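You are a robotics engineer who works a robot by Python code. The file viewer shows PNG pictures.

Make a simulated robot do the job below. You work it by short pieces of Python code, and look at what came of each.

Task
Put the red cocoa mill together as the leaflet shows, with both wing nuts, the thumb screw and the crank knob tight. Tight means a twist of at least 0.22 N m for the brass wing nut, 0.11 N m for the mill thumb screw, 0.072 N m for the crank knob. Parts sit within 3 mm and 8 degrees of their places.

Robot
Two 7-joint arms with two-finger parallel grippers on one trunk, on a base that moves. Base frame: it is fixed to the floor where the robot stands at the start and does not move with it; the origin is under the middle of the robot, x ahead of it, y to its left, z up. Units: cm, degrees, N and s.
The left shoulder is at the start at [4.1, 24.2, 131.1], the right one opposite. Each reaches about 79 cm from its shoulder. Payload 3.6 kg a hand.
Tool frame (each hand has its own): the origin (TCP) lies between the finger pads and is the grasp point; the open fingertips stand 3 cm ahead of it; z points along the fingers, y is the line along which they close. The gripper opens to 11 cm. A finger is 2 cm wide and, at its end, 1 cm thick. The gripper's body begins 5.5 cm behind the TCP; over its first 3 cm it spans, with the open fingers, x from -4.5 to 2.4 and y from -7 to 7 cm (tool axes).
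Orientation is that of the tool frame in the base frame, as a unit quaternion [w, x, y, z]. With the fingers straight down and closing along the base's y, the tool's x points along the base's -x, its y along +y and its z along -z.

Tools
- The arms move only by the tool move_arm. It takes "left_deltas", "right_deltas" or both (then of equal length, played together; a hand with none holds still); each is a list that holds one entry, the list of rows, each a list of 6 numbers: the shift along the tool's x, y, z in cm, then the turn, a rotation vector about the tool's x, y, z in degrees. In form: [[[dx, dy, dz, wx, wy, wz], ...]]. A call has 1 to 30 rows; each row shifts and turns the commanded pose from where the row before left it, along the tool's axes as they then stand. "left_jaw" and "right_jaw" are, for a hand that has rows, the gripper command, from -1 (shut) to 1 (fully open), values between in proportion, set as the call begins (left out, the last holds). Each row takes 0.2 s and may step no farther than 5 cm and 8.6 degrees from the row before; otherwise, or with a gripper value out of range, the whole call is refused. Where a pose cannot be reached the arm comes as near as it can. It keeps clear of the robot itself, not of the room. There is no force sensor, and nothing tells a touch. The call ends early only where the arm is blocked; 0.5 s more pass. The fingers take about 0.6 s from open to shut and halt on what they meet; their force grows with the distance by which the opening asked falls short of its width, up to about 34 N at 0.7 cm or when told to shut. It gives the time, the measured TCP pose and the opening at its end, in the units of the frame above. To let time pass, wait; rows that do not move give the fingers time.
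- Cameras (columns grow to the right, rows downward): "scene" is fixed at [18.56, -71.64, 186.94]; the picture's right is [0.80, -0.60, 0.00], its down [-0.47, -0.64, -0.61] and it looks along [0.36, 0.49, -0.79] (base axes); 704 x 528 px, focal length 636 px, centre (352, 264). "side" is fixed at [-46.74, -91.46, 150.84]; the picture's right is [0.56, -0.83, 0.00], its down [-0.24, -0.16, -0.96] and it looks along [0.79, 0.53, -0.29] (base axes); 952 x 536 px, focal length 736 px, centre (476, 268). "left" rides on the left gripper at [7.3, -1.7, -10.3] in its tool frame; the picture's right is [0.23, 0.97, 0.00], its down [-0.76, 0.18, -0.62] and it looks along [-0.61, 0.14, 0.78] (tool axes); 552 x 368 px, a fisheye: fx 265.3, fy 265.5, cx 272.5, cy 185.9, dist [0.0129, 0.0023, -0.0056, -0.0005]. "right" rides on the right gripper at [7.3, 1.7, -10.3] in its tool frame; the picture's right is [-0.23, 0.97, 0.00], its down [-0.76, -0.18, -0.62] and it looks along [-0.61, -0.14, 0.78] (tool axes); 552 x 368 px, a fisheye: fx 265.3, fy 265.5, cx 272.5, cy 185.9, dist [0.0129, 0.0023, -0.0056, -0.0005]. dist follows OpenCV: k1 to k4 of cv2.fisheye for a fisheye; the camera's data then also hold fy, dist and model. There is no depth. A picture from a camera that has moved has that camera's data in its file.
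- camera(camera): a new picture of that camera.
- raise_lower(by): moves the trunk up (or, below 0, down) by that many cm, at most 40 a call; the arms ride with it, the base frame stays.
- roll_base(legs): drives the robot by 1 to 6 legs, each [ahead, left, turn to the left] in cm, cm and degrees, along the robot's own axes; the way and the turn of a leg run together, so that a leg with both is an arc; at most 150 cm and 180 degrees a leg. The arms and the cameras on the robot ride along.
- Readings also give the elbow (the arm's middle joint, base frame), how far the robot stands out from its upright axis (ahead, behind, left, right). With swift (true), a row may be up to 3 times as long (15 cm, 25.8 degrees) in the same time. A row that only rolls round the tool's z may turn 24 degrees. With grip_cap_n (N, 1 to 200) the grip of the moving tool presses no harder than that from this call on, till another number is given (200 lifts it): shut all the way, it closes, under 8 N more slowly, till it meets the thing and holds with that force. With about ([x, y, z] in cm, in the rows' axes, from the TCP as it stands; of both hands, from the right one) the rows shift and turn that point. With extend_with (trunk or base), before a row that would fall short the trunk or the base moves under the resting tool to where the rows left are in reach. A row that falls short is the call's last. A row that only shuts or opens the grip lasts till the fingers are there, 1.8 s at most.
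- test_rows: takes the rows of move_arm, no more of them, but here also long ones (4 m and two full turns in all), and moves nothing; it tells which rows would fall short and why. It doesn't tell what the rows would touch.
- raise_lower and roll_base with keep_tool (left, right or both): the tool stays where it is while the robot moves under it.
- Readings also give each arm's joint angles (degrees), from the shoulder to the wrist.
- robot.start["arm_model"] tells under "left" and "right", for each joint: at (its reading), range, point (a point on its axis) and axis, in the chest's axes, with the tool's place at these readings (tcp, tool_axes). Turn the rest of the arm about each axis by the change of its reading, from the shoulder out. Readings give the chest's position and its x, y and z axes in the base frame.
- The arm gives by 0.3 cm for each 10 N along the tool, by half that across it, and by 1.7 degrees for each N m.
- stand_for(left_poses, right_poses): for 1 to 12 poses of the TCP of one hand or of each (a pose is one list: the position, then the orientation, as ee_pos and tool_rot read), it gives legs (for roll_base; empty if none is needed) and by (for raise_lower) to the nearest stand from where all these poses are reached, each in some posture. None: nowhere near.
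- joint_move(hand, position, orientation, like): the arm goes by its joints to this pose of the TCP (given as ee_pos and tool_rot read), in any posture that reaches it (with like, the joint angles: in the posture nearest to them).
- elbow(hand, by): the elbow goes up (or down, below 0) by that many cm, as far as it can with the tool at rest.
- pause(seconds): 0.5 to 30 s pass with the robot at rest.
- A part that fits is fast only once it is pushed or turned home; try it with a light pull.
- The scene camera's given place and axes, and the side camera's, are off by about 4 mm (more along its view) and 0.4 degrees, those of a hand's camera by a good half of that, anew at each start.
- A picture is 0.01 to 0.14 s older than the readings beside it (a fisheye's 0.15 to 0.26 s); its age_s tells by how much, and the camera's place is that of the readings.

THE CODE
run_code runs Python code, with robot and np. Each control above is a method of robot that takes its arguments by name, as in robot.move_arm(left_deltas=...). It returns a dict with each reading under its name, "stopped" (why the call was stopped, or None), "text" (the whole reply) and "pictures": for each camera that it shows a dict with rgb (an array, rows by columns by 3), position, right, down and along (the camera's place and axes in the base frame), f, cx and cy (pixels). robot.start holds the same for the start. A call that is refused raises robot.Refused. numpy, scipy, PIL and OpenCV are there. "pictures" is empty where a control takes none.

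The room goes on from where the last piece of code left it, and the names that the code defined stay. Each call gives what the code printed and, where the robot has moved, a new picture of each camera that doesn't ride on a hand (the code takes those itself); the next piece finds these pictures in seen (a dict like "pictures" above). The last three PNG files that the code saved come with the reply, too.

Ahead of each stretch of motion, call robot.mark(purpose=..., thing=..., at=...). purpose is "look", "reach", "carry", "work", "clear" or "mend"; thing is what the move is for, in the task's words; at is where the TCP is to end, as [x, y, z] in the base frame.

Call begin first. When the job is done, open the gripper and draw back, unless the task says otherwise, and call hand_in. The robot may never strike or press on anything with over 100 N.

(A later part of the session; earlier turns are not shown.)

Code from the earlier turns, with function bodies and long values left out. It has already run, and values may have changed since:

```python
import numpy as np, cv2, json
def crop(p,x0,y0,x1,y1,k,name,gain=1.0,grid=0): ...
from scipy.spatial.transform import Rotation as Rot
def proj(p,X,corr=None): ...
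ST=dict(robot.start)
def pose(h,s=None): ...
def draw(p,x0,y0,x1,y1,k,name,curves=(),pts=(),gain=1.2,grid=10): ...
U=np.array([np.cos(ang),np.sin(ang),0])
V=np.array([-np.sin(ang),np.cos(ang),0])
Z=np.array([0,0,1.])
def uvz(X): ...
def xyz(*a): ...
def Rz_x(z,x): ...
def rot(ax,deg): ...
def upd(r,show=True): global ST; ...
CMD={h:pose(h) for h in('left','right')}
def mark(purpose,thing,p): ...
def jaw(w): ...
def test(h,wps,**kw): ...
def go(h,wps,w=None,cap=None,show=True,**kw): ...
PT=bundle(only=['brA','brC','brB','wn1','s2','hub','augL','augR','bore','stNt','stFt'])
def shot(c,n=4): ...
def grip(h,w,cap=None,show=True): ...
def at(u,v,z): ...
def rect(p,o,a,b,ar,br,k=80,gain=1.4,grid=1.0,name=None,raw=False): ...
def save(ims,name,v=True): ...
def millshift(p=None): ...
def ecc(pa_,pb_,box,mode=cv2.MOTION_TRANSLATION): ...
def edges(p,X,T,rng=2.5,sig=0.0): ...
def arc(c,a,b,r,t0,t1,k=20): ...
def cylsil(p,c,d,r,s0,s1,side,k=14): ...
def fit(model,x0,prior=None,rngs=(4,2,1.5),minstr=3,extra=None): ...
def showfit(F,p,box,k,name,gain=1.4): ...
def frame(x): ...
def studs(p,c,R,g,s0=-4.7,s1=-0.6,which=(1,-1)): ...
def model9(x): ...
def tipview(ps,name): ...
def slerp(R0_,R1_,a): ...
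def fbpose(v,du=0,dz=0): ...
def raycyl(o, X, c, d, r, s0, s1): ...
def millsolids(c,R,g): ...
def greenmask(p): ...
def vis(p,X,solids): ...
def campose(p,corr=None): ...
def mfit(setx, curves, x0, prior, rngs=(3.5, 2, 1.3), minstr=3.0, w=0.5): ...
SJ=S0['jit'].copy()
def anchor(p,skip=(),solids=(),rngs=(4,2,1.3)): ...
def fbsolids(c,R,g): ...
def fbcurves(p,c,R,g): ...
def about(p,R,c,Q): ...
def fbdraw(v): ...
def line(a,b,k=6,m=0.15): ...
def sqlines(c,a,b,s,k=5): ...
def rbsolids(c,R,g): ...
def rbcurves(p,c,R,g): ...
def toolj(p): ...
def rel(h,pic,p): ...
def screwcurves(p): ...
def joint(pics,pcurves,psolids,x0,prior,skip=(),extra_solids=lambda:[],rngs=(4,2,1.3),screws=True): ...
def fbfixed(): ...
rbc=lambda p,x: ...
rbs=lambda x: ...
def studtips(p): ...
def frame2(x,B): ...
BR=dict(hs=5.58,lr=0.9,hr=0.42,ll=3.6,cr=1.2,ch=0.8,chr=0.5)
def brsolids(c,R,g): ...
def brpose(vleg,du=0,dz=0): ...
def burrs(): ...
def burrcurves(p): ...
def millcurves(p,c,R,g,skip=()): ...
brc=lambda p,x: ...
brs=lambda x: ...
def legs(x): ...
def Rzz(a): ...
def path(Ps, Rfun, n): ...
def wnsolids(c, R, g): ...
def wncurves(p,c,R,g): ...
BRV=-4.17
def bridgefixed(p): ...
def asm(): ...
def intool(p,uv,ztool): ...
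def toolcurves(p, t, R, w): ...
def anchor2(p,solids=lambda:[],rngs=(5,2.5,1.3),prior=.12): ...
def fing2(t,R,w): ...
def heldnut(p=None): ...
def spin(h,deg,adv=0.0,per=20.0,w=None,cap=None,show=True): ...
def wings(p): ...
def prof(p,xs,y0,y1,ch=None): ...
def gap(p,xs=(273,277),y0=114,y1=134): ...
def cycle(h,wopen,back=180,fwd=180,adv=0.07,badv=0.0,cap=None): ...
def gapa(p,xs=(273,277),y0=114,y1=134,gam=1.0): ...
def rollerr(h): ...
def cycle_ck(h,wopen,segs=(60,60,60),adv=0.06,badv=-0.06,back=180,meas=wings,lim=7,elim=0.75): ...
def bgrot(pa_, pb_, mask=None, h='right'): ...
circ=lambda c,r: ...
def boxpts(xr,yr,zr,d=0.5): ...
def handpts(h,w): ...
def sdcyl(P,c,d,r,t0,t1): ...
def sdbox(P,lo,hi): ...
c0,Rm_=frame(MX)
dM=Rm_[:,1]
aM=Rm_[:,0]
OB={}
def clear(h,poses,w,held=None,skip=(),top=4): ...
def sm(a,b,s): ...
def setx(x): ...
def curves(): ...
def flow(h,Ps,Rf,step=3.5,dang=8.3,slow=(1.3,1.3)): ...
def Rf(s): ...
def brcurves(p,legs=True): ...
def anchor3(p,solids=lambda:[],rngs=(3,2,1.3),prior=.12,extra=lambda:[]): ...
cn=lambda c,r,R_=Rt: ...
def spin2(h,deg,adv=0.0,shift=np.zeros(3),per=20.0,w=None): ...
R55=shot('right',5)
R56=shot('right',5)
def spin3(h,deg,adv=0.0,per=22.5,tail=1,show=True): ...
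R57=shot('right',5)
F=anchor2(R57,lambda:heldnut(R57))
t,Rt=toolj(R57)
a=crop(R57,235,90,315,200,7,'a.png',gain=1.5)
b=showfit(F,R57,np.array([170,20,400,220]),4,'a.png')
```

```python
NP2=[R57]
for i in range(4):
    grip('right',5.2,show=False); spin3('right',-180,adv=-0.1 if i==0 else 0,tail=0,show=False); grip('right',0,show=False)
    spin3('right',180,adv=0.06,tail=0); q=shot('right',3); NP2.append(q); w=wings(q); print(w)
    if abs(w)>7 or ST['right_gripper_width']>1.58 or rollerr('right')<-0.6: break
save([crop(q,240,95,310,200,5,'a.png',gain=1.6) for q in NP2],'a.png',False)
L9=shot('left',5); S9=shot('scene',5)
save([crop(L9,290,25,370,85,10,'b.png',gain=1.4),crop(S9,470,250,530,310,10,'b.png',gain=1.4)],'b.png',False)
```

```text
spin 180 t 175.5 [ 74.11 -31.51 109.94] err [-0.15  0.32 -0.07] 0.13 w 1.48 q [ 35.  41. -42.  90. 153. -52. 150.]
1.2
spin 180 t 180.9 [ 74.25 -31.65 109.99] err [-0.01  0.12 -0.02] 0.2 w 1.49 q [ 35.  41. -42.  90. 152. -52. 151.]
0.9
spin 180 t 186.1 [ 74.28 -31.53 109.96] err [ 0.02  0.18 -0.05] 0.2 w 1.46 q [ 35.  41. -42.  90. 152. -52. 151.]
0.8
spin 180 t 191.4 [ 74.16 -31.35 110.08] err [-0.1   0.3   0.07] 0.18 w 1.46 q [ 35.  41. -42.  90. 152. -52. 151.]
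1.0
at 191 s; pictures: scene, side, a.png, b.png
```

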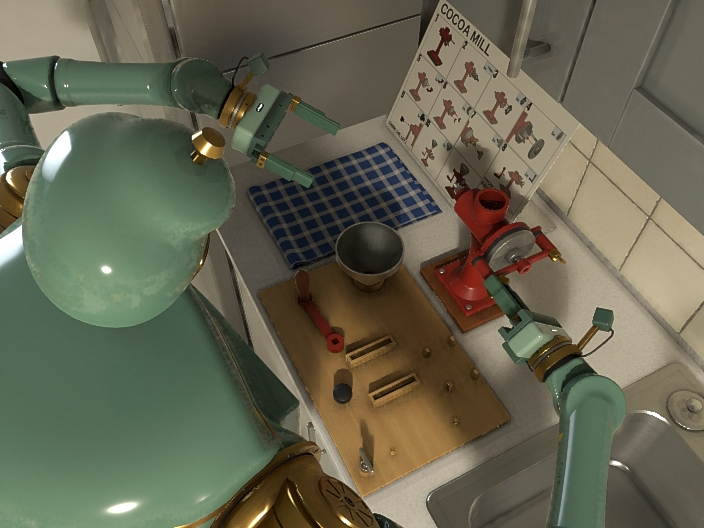

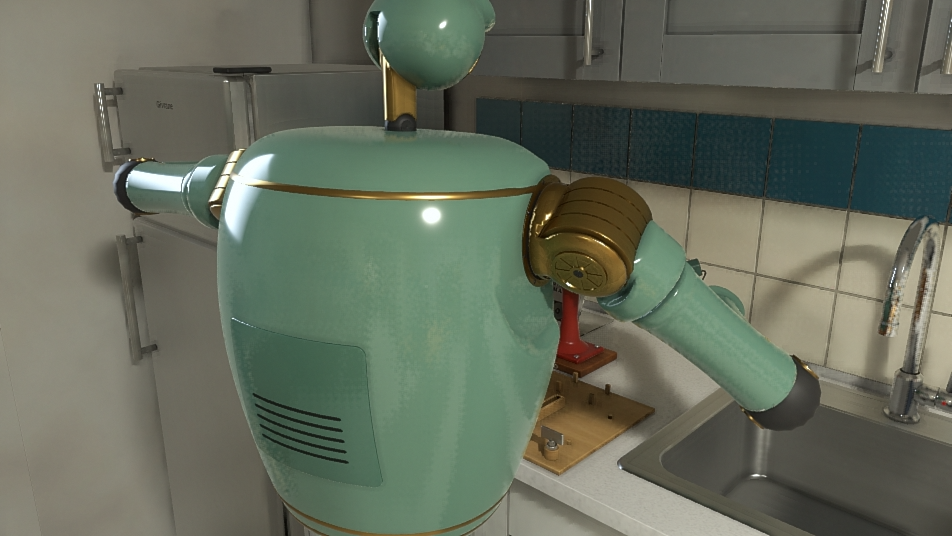

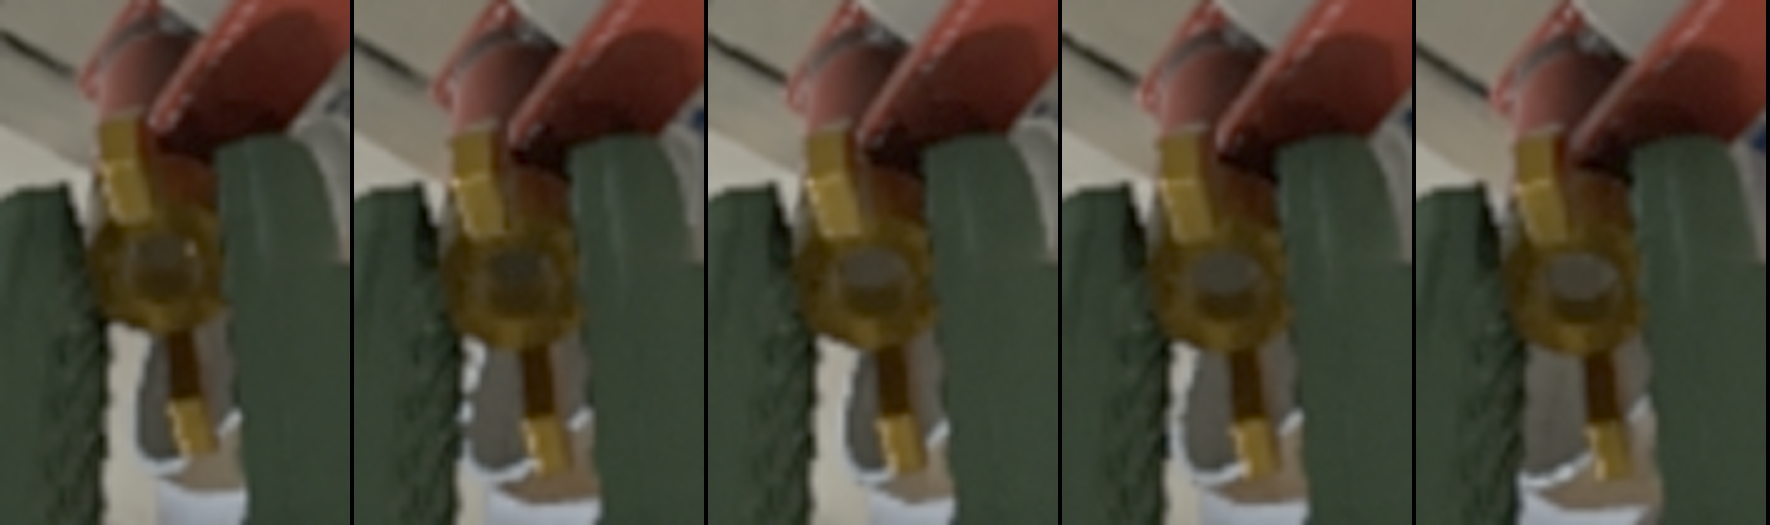

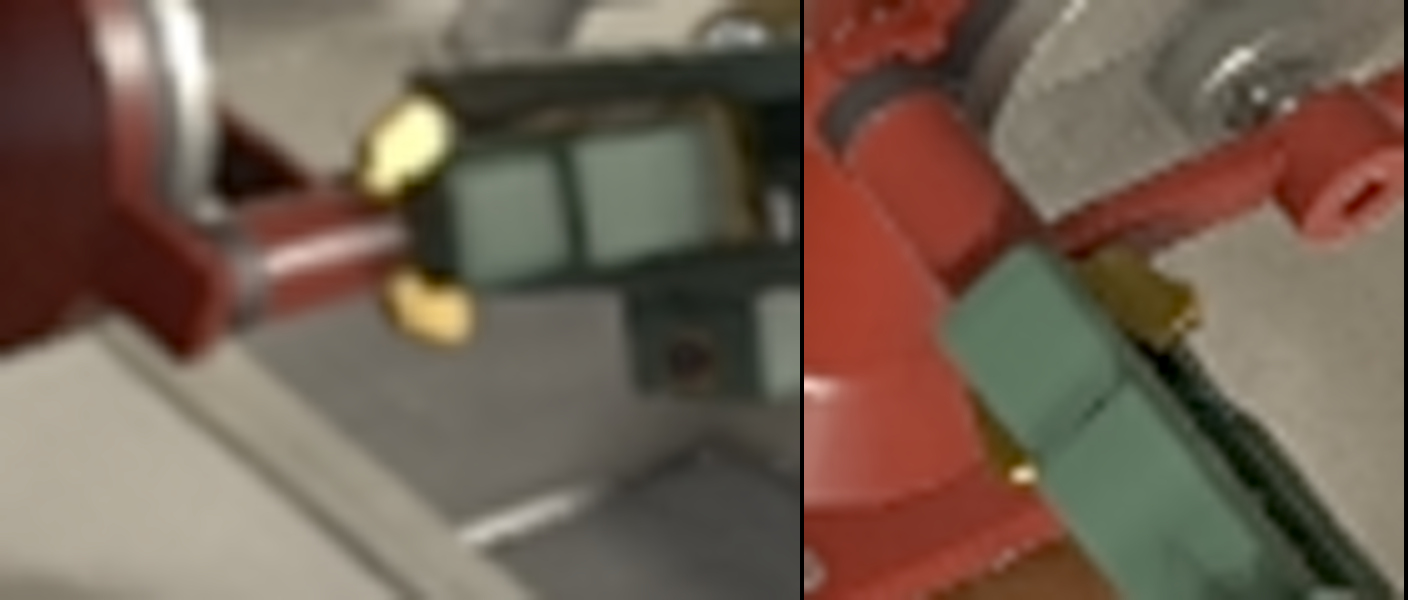

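```python
for i in range(4):
    out,st=cycle_ck('right',5.2,badv=-0.25 if i==0 else -0.05)
    if st: break
save([crop(q,235,85,315,200,5,'b.png',gain=1.6) for q in out],'b.png',False)
```

```text
gripped 1.49 2.5 -0.17
  + 60 wings 0.1 rollerr 0.07 w 1.49 [ 74.07 -31.67 109.95] j7 53 t 195.8
  + 60 wings 3.9 rollerr -0.04 w 1.49 [ 74.25 -31.63 110.05] j7 103 t 196.7
  + 60 wings 0.8 rollerr 0.19 w 1.49 [ 74.29 -31.61 110.03] j7 151 t 197.7
gripped 1.48 3.2 -0.24
  + 60 wings 0.2 rollerr 0.02 w 1.48 [ 74.24 -31.66 109.99] j7 53 t 202.3
  + 60 wings 2.4 rollerr 0.36 w 1.48 [ 74.25 -31.64 109.98] j7 103 t 203.4
  + 60 wings 0.4 rollerr 0.54 w 1.48 [ 74.26 -31.56 109.98] j7 151 t 204.5
gripped 1.48 3.1 -0.04
  + 60 wings 1.0 rollerr -0.4 w 1.49 [ 74.37 -31.77 109.88] j7 52 t 208.9
  + 60 wings 12.9 rollerr -1.5 w 1.57 [ 74.28 -31.63 110.06] j7 103 t 209.9
at 210 s; pictures: scene, side, b.png
```

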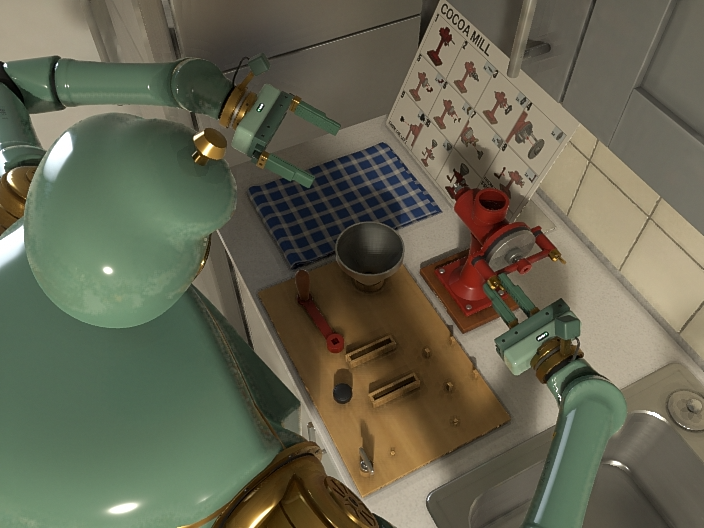

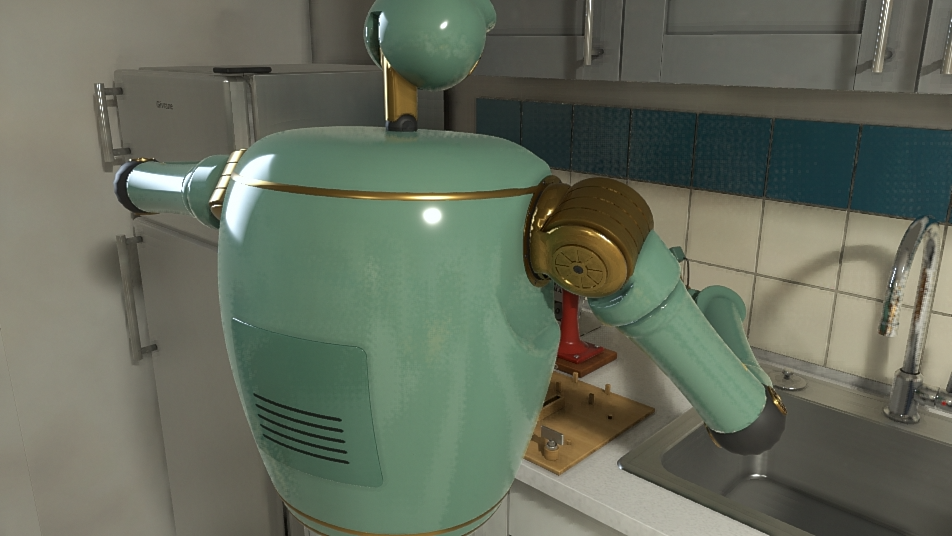

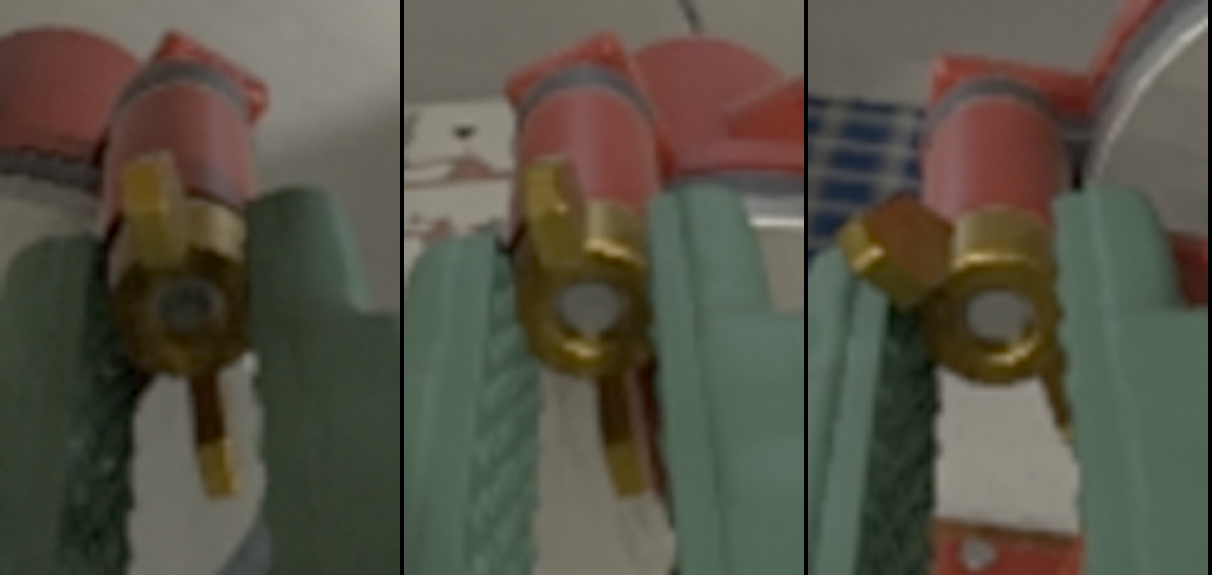

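```python
mark('clear','second brass wing nut',CMD['right'][0]-4*V)
grip('right',4.8); print(rollerr('right'))
OB['nut2']=[(c0-5.6*aM,dM,0.85,-5.3,-4.1),(c0-5.6*aM,dM,2.15,-6.5,-4.7)]
S10=shot('scene',8); S10['jit']=SJ.copy(); D10=shot('side',8); L10=shot('left',8); F=anchor2(L10,prior=.3)
ts=xyz(47.47,-39.6,96.0)
ims=[]
for p in (S10,D10,L10):
    u=proj(p,ts-2*Z).astype(int); ims.append(draw(p,u[0]-28,u[1]-28,u[0]+28,u[1]+28,11,'a.png',pts=[PT['tsL'],PT['tsR']],gain=1.3))
save(ims,'a.png',False)
for xd,nm in((V,'+V'),(-V,'-V')):
    Rt_=Rz_x(-Z,xd); print(nm,test('right',[(xyz(60,-42,106),slerp(CMD['right'][1],Rt_,0.6)),(ts+5*Z,Rt_),(ts+1.2*Z,Rt_)],dang=30))
```

```text
grip 4.79 [ 74.31 -31.59 109.99] None t 210.5
-0.29
anchor left [ 0.15  0.07 -0.08 -0.03 -0.04  0.02] [0.07 0.07 0.05 0.09 0.09 0.08] tool [ 57.77   0.08 120.19] z [ 37.51 -37.51 -21.66]
+V right hand would fall short: row 5, 6, 7, 8, 9, 10 (row 5: joint 7 at its end (1 is at the shoulder); short by 0.9 cm and 3.0 degrees; another posture of the arm reaches the last pose; with extend_with the robot looks for a place from which the rows are in reach)
-V every row is in reach
at 211 s; pictures: scene, side, a.png
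```

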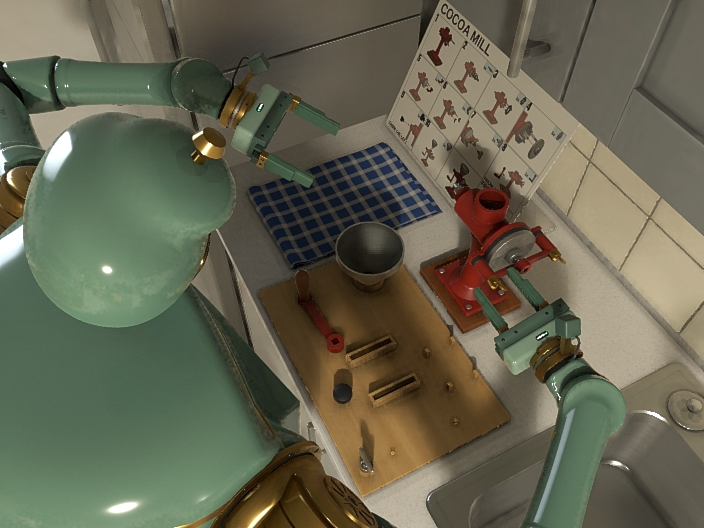

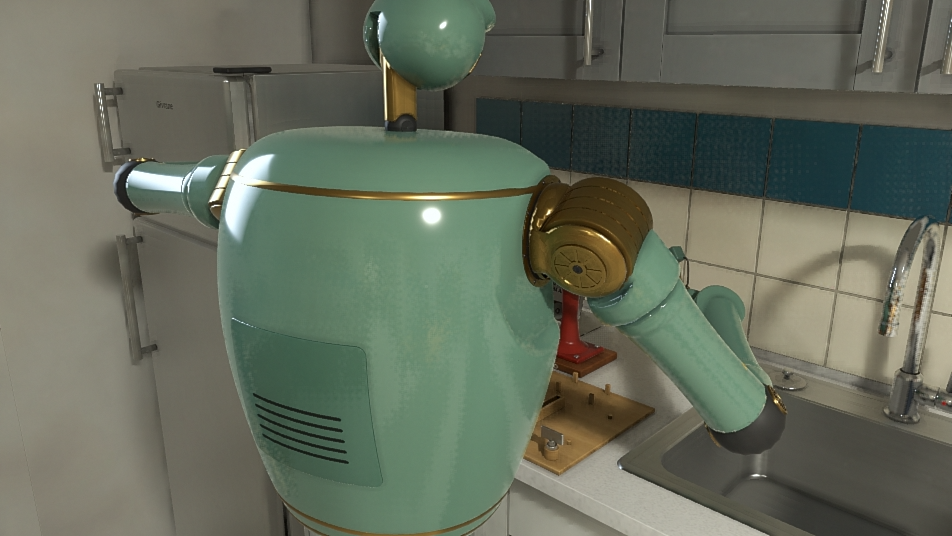

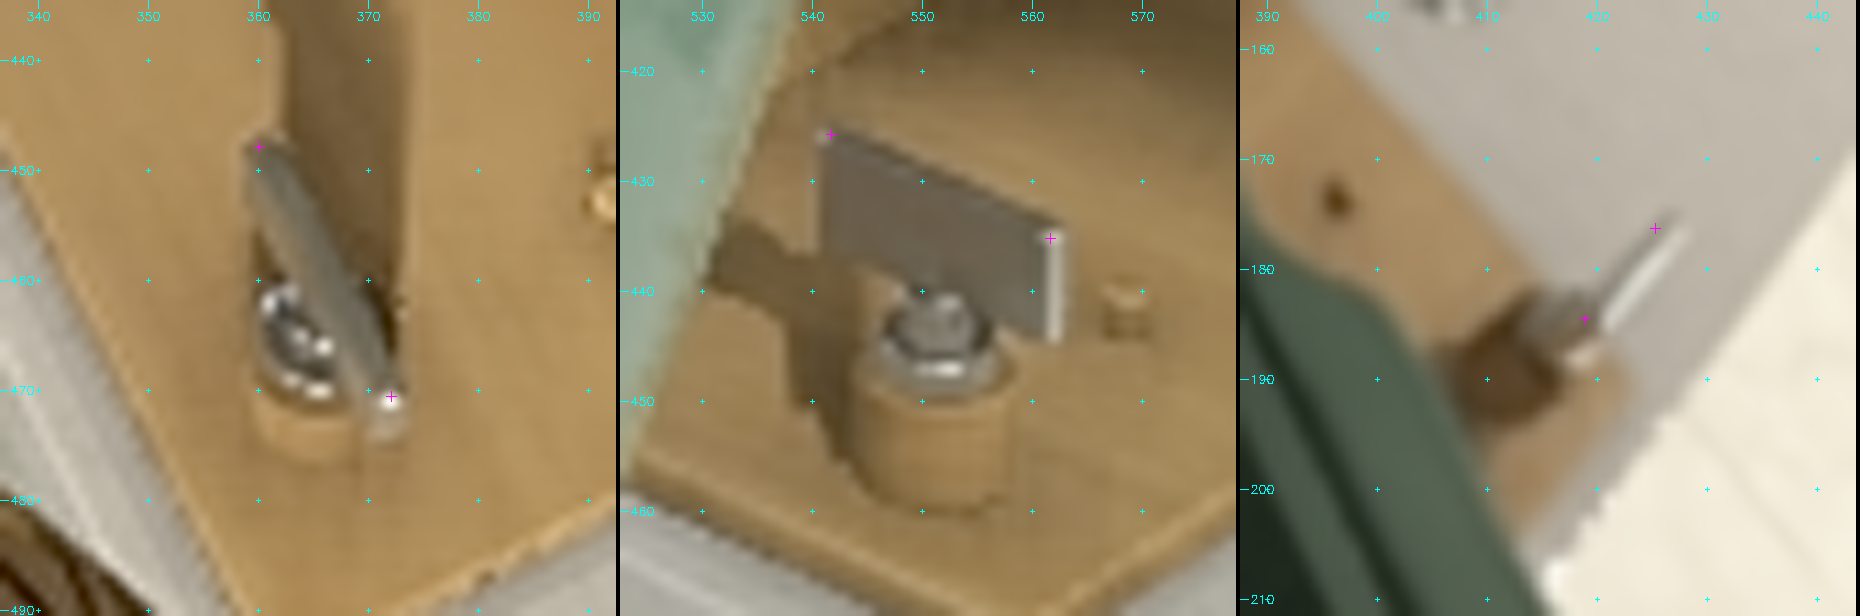

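```python
o=xyz(47.47,-39.6,96.0)
a=rect(D10,o,-V,Z,(-3,3),(-5,1),k=110,grid=0.5)
b=rect(S10,o,-V,U,(-3,3),(-3,3),k=110,grid=0.5)
save([a,b],'a.png',False)
p0,R0_=CMD['right']; Rts=Rz_x(-Z,-V)
pts_=xyz(47.47,-39.6,97.75); pre=pts_+3.0*Z
Rmid=Rz_x(-Z,V); print(np.degrees(Rot.from_matrix(R0_.T@rot(U,90)@Rts).as_rotvec()))
def Rf(s):
    a=np.clip((s-0.15)/0.72,0,1); b=np.clip((s-0.1)/0.78,0,1)
    return slerp(np.eye(3),Rts@(R0_@Rzz(-165)).T,a)@R0_@Rzz(-165*b)
Ps=[p0,p0-4.2*V,xyz(68,-40.5,108.5),xyz(55,-41,104),xyz(48.2,-39.8,102.3),pre]
W=flow('right',Ps,Rf); print(len(W)); print(clear('right',W,3.0,top=6)); print(test('right',W+[(pts_,Rts)],dang=8.55))
```

```text
[  -0.02    0.19 -165.  ]
27
[((-0.09, 0), ('finger', 'nut2')), ((1.72, 0), ('finger', 'mill')), ((1.75, 26), ('finger', 'thumb')), ((6.15, 26), ('finger', 'board')), ((6.19, 0), ('finger', 'nut1')), ((6.85, 26), ('finger', 'counter'))]
right hand would fall short: row 23 (row 23: joint 4 at its end (1 is at the shoulder); short by 0.8 cm and 4.0 degrees; another posture of the arm reaches the last pose; with extend_with the robot looks for a place from which the rows are in reach)
at 211 s; pictures: scene, side, a.png
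```

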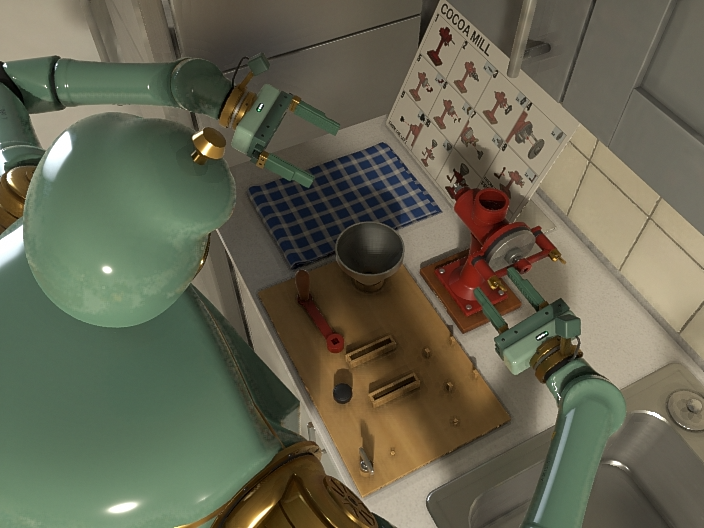

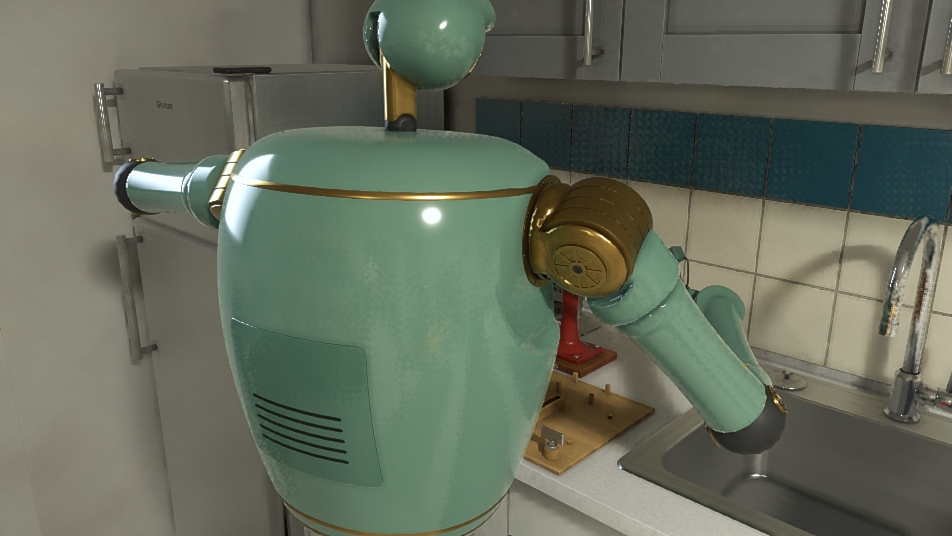

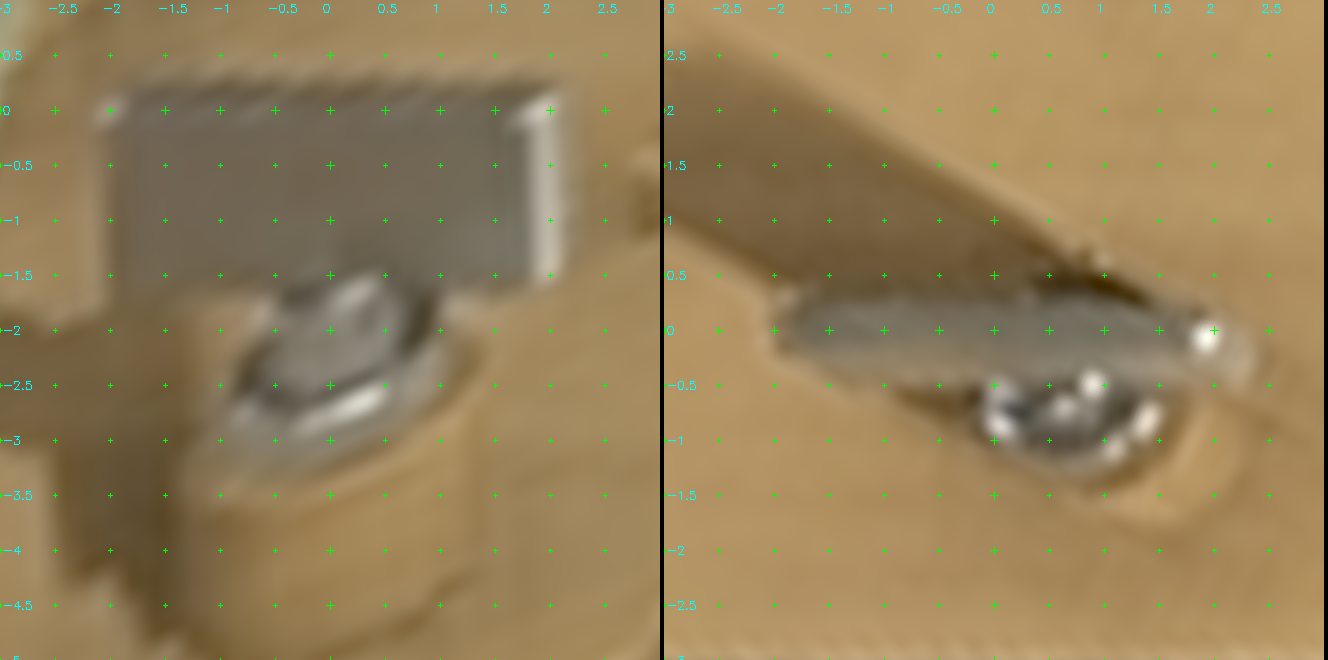

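```python
pts_=xyz(47.47,-39.6,97.8); pre=pts_+2.4*Z
Ps=[p0,p0-4.2*V,xyz(68,-41,107),xyz(56,-41,102),xyz(50,-39.8,100.5),pre]
W=flow('right',Ps,Rf); print(len(W)); print(clear('right',W[1:],3.4,top=6)); print(test('right',W+[(pts_,Rts,5),(pts_+2.8*Z,Rts,5)],dang=8.55))
print(test('right',W+[(pts_,Rts,5),(pts_+3.6*Z,Rts,5)],dang=8.55))
```

```text
27
[((1.2, 25), ('finger', 'thumb')), ((1.75, 0), ('finger', 'nut2')), ((3.49, 0), ('finger', 'mill')), ((5.6, 25), ('finger', 'board')), ((6.3, 25), ('finger', 'counter')), ((6.39, 0), ('finger', 'nut1'))]
every row is in reach
right hand would fall short: row 29 (row 29: joint 4 at its end (1 is at the shoulder); short by 1.0 cm and 0.0 degrees; the last pose is in reach with the trunk moved by 5.0 cm; with extend_with the robot looks for a place from which the rows are in reach)
at 211 s; pictures: scene, side
```

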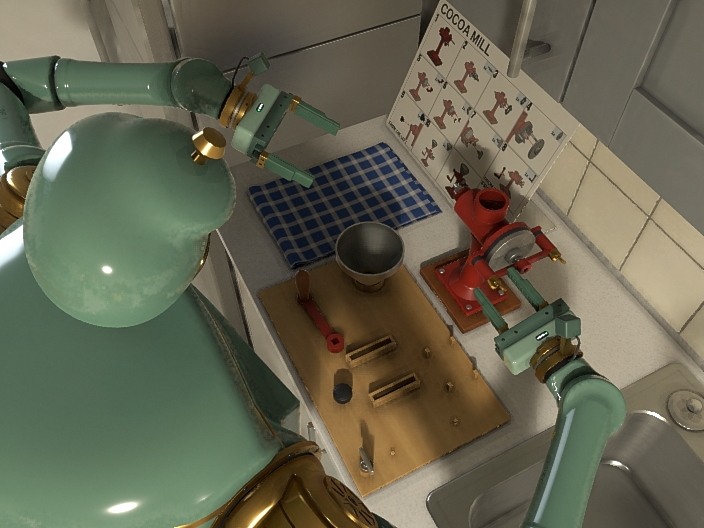

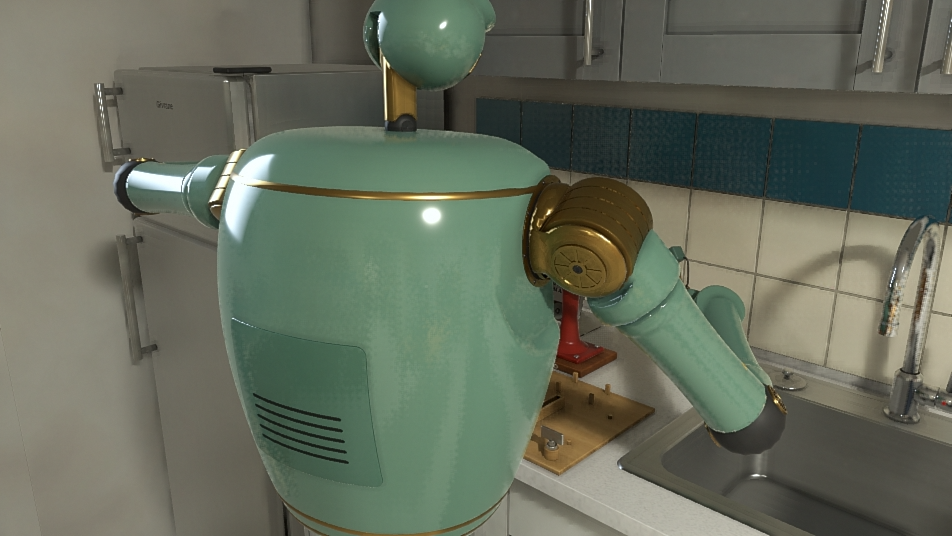

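```python
mark('reach','mill thumb screw',pts_)
go('right',W+[W[-1]],dang=8.55)
R60=shot('right',5); R60['jit']=np.zeros(6)
o=xyz(47.47,-39.6,96.12)
wing=lambda o,d=V,L=1.97,T=0.26: [o+a*L*d+b*T*np.cross(Z,d) for a,b in((1,1),(1,-1),(-1,-1),(-1,1),(1,1))]
a=draw(R60,215,70,335,200,7,'a.png',curves=[wing(o)],gain=1.3)
D11=shot('side',5); b=crop(D11,500,330,640,490,5,'a.png',gain=1.3)
save([a,b],'a.png',False)
```

```text
right t 216.4 [ 47.39 -39.31 100.15] err [-0.08  0.29 -0.05] [ 0.   -0.   -0.32] w 4.79 q [  44.   37.  -75.  144.  107. -140.   74.] el [ 55. -66. 111.]
at 216 s; pictures: scene, side, a.png
```

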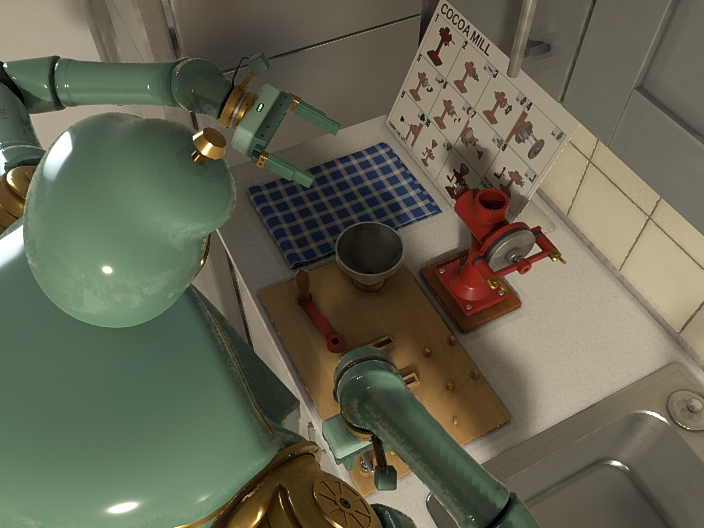

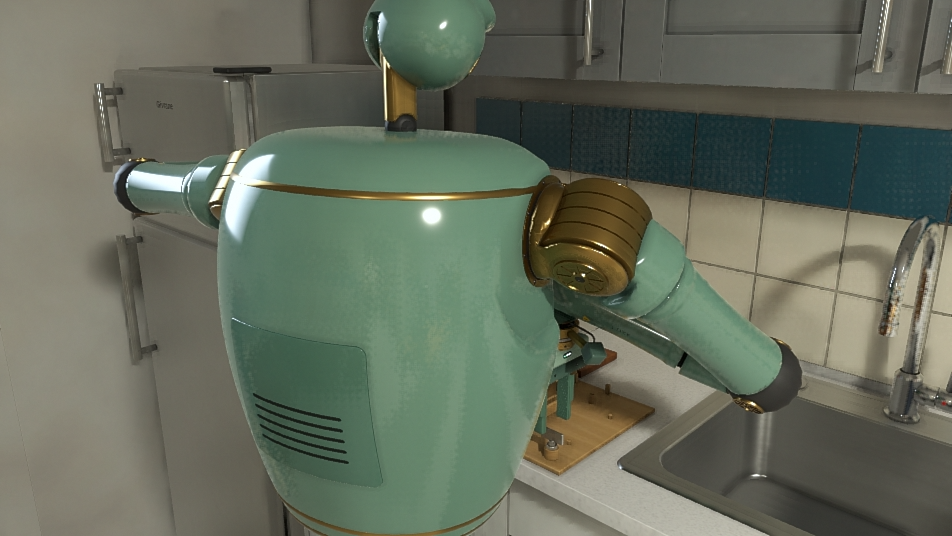

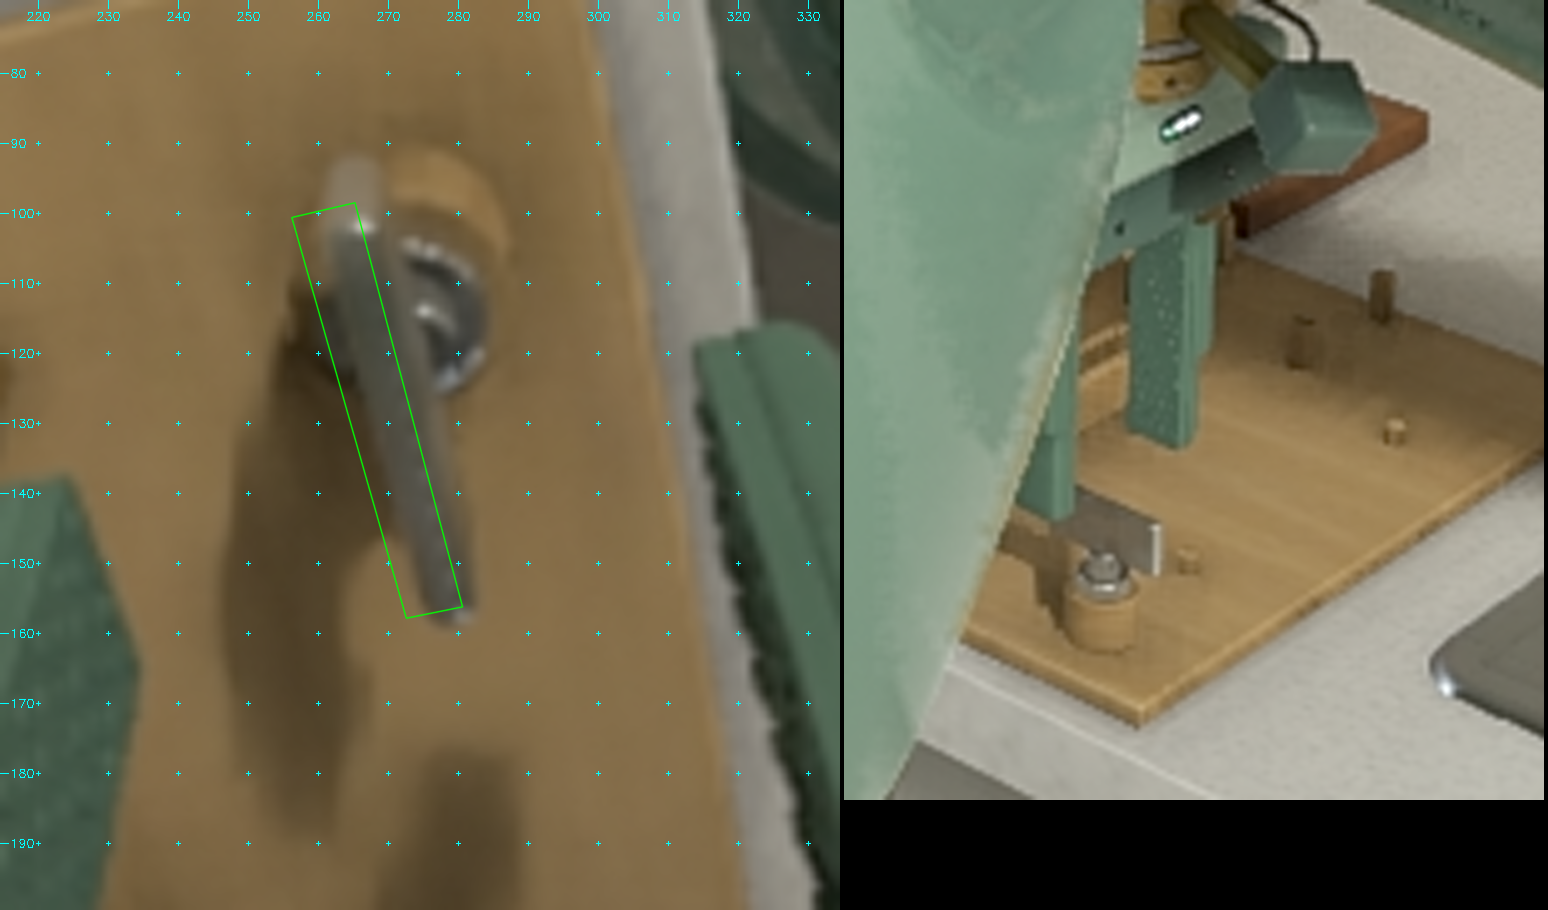

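```python
t,Rt=toolj(R60); print(uvz(t),uvz(CMD['right'][0]))
a=rect(R60,t+(t[2]-96.12)*Rt[:,2],Rt[:,1],Rt[:,0],(-1.5,1.5),(-2.8,2.8),k=150,grid=0.5,gain=1.3)
b=rect(R60,t+(t[2]-93.65)*Rt[:,2],Rt[:,1],Rt[:,0],(-1.5,1.5),(-2.8,2.8),k=150,grid=0.5,gain=1.3)
c=rect(R60,t+(t[2]-91.65)*Rt[:,2],Rt[:,1],Rt[:,0],(-1.5,1.5),(-2.8,2.8),k=150,grid=0.5,gain=1.3)
save([a,b,c],'a.png',False)
```

```text
[ 47.36 -39.34 100.11] [ 47.47 -39.6  100.2 ]
at 216 s; pictures: a.png
```

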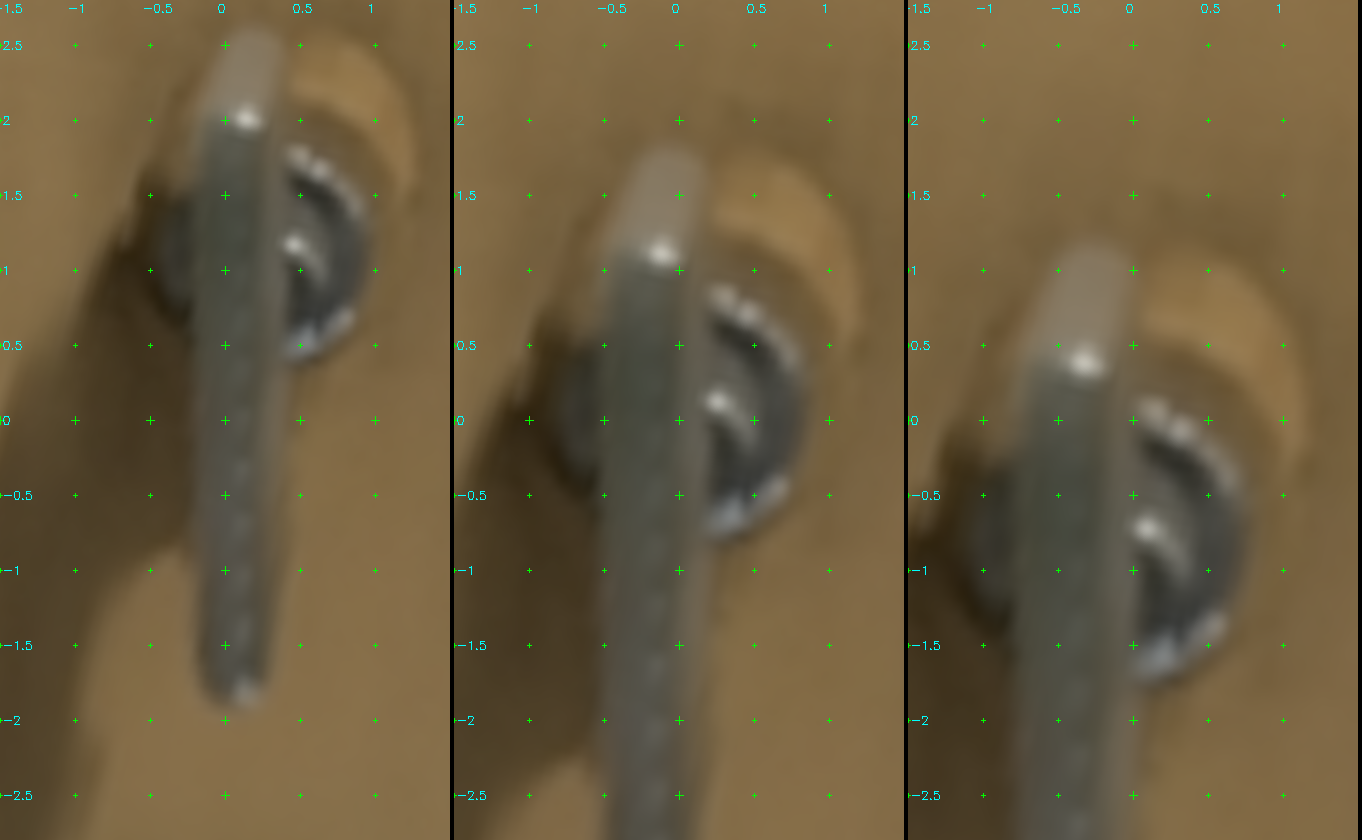

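```python
p,R=CMD['right']; pg=p+R@np.array([0.07,0.01,2.45])
go('right',[(pg,R,0.85),(pg,R)],w=1.8)
R61=shot('right',5); R61['jit']=np.zeros(6); t,Rt=toolj(R61); print(uvz(t))
a=rect(R61,t+1.55*Rt[:,2],Rt[:,1],Rt[:,0],(-1.5,1.5),(-2.8,2.8),k=150,grid=0.5,gain=1.3)
b=rect(R61,t+4.0*Rt[:,2],Rt[:,1],Rt[:,0],(-1.5,1.5),(-2.8,2.8),k=150,grid=0.5,gain=1.3)
D11=shot('side',5); c=crop(D11,520,390,600,480,9,'a.png',gain=1.3)
save([a,b,c],'a.png',False)
```

```text
right t 217.5 [ 47.55 -39.42  97.63] err [ 0.09  0.25 -0.12] [-0.09  0.07 -0.4 ] w 1.81 q [  38.   37.  -73.  141.   99. -138.   67.] el [ 52. -67. 110.]
[ 47.62 -39.41  97.79]
at 218 s; pictures: scene, side, a.png
```

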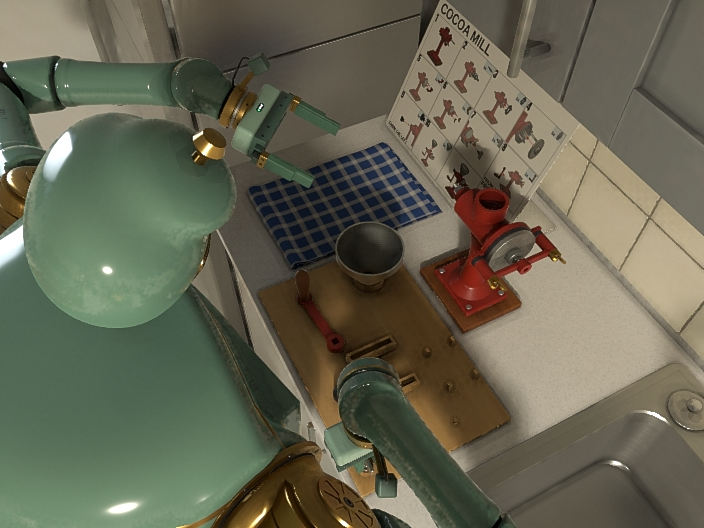

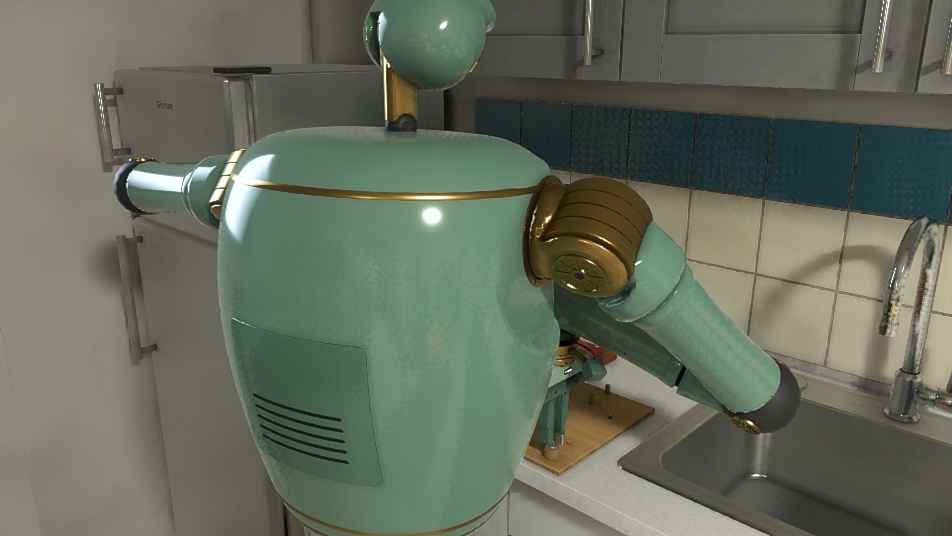

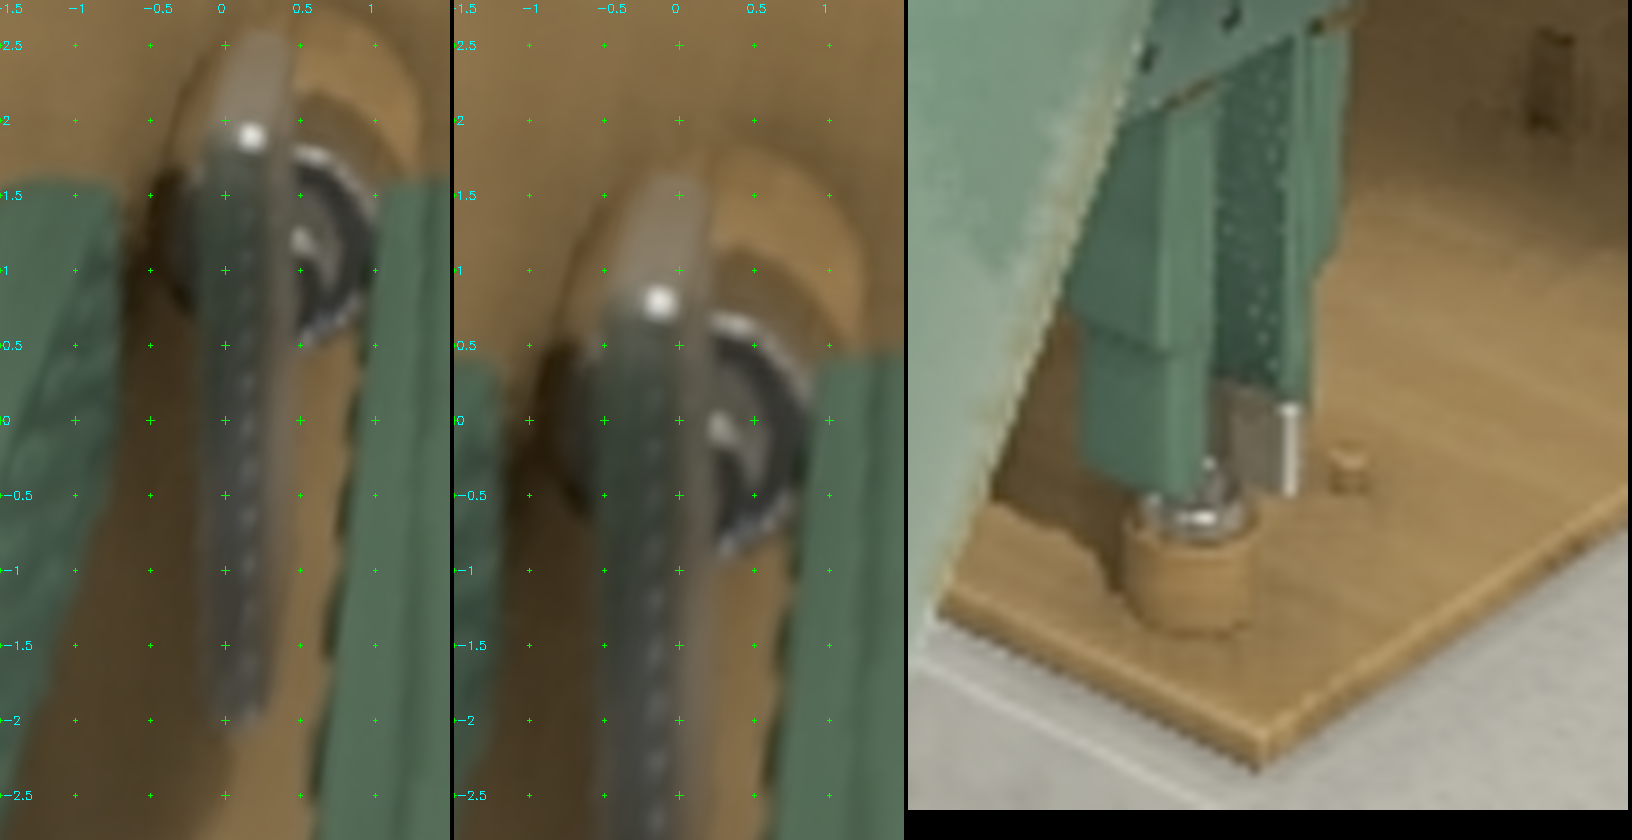

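```python
grip('right',0)
p,R=CMD['right']
cb=c0+(BRV-BR['ch'])*dM; print('boss top',uvz(cb))
mark('carry','mill thumb screw',cb-5.4*dM)
go('right',[(p+2.6*Z,R,0.9),(p+2.6*Z,R)])
R62=shot('right',5); R62['jit']=np.zeros(6); t,Rt=toolj(R62); print(uvz(t))
D12=shot('side',8); S12=shot('scene',8); S12['jit']=SJ.copy(); L12=shot('left',8); L12['jit']=L10['jit']
a=crop(R62,230,90,320,210,7,'a.png',gain=1.3,grid=10)
c=draw(D12,525,400,585,475,11,'a.png',curves=[[t,t+6*Rt[:,2]]],pts=[t+k*Rt[:,2] for k in range(7)],gain=1.3)
save([a,c],'a.png',False)
```

```text
grip 0.39 [ 47.55 -39.48  97.64] None t 218.7
boss top [ 79.85 -29.22 110.11]
right t 219.6 [ 47.44 -39.37 100.22] err [-0.02  0.3  -0.13] [ 0.   -0.   -0.32] w 0.39 q [  44.   37.  -75.  144.  107. -141.   74.] el [ 55. -66. 111.]
[ 47.4  -39.48 100.14]
at 220 s; pictures: scene, side, a.png
```

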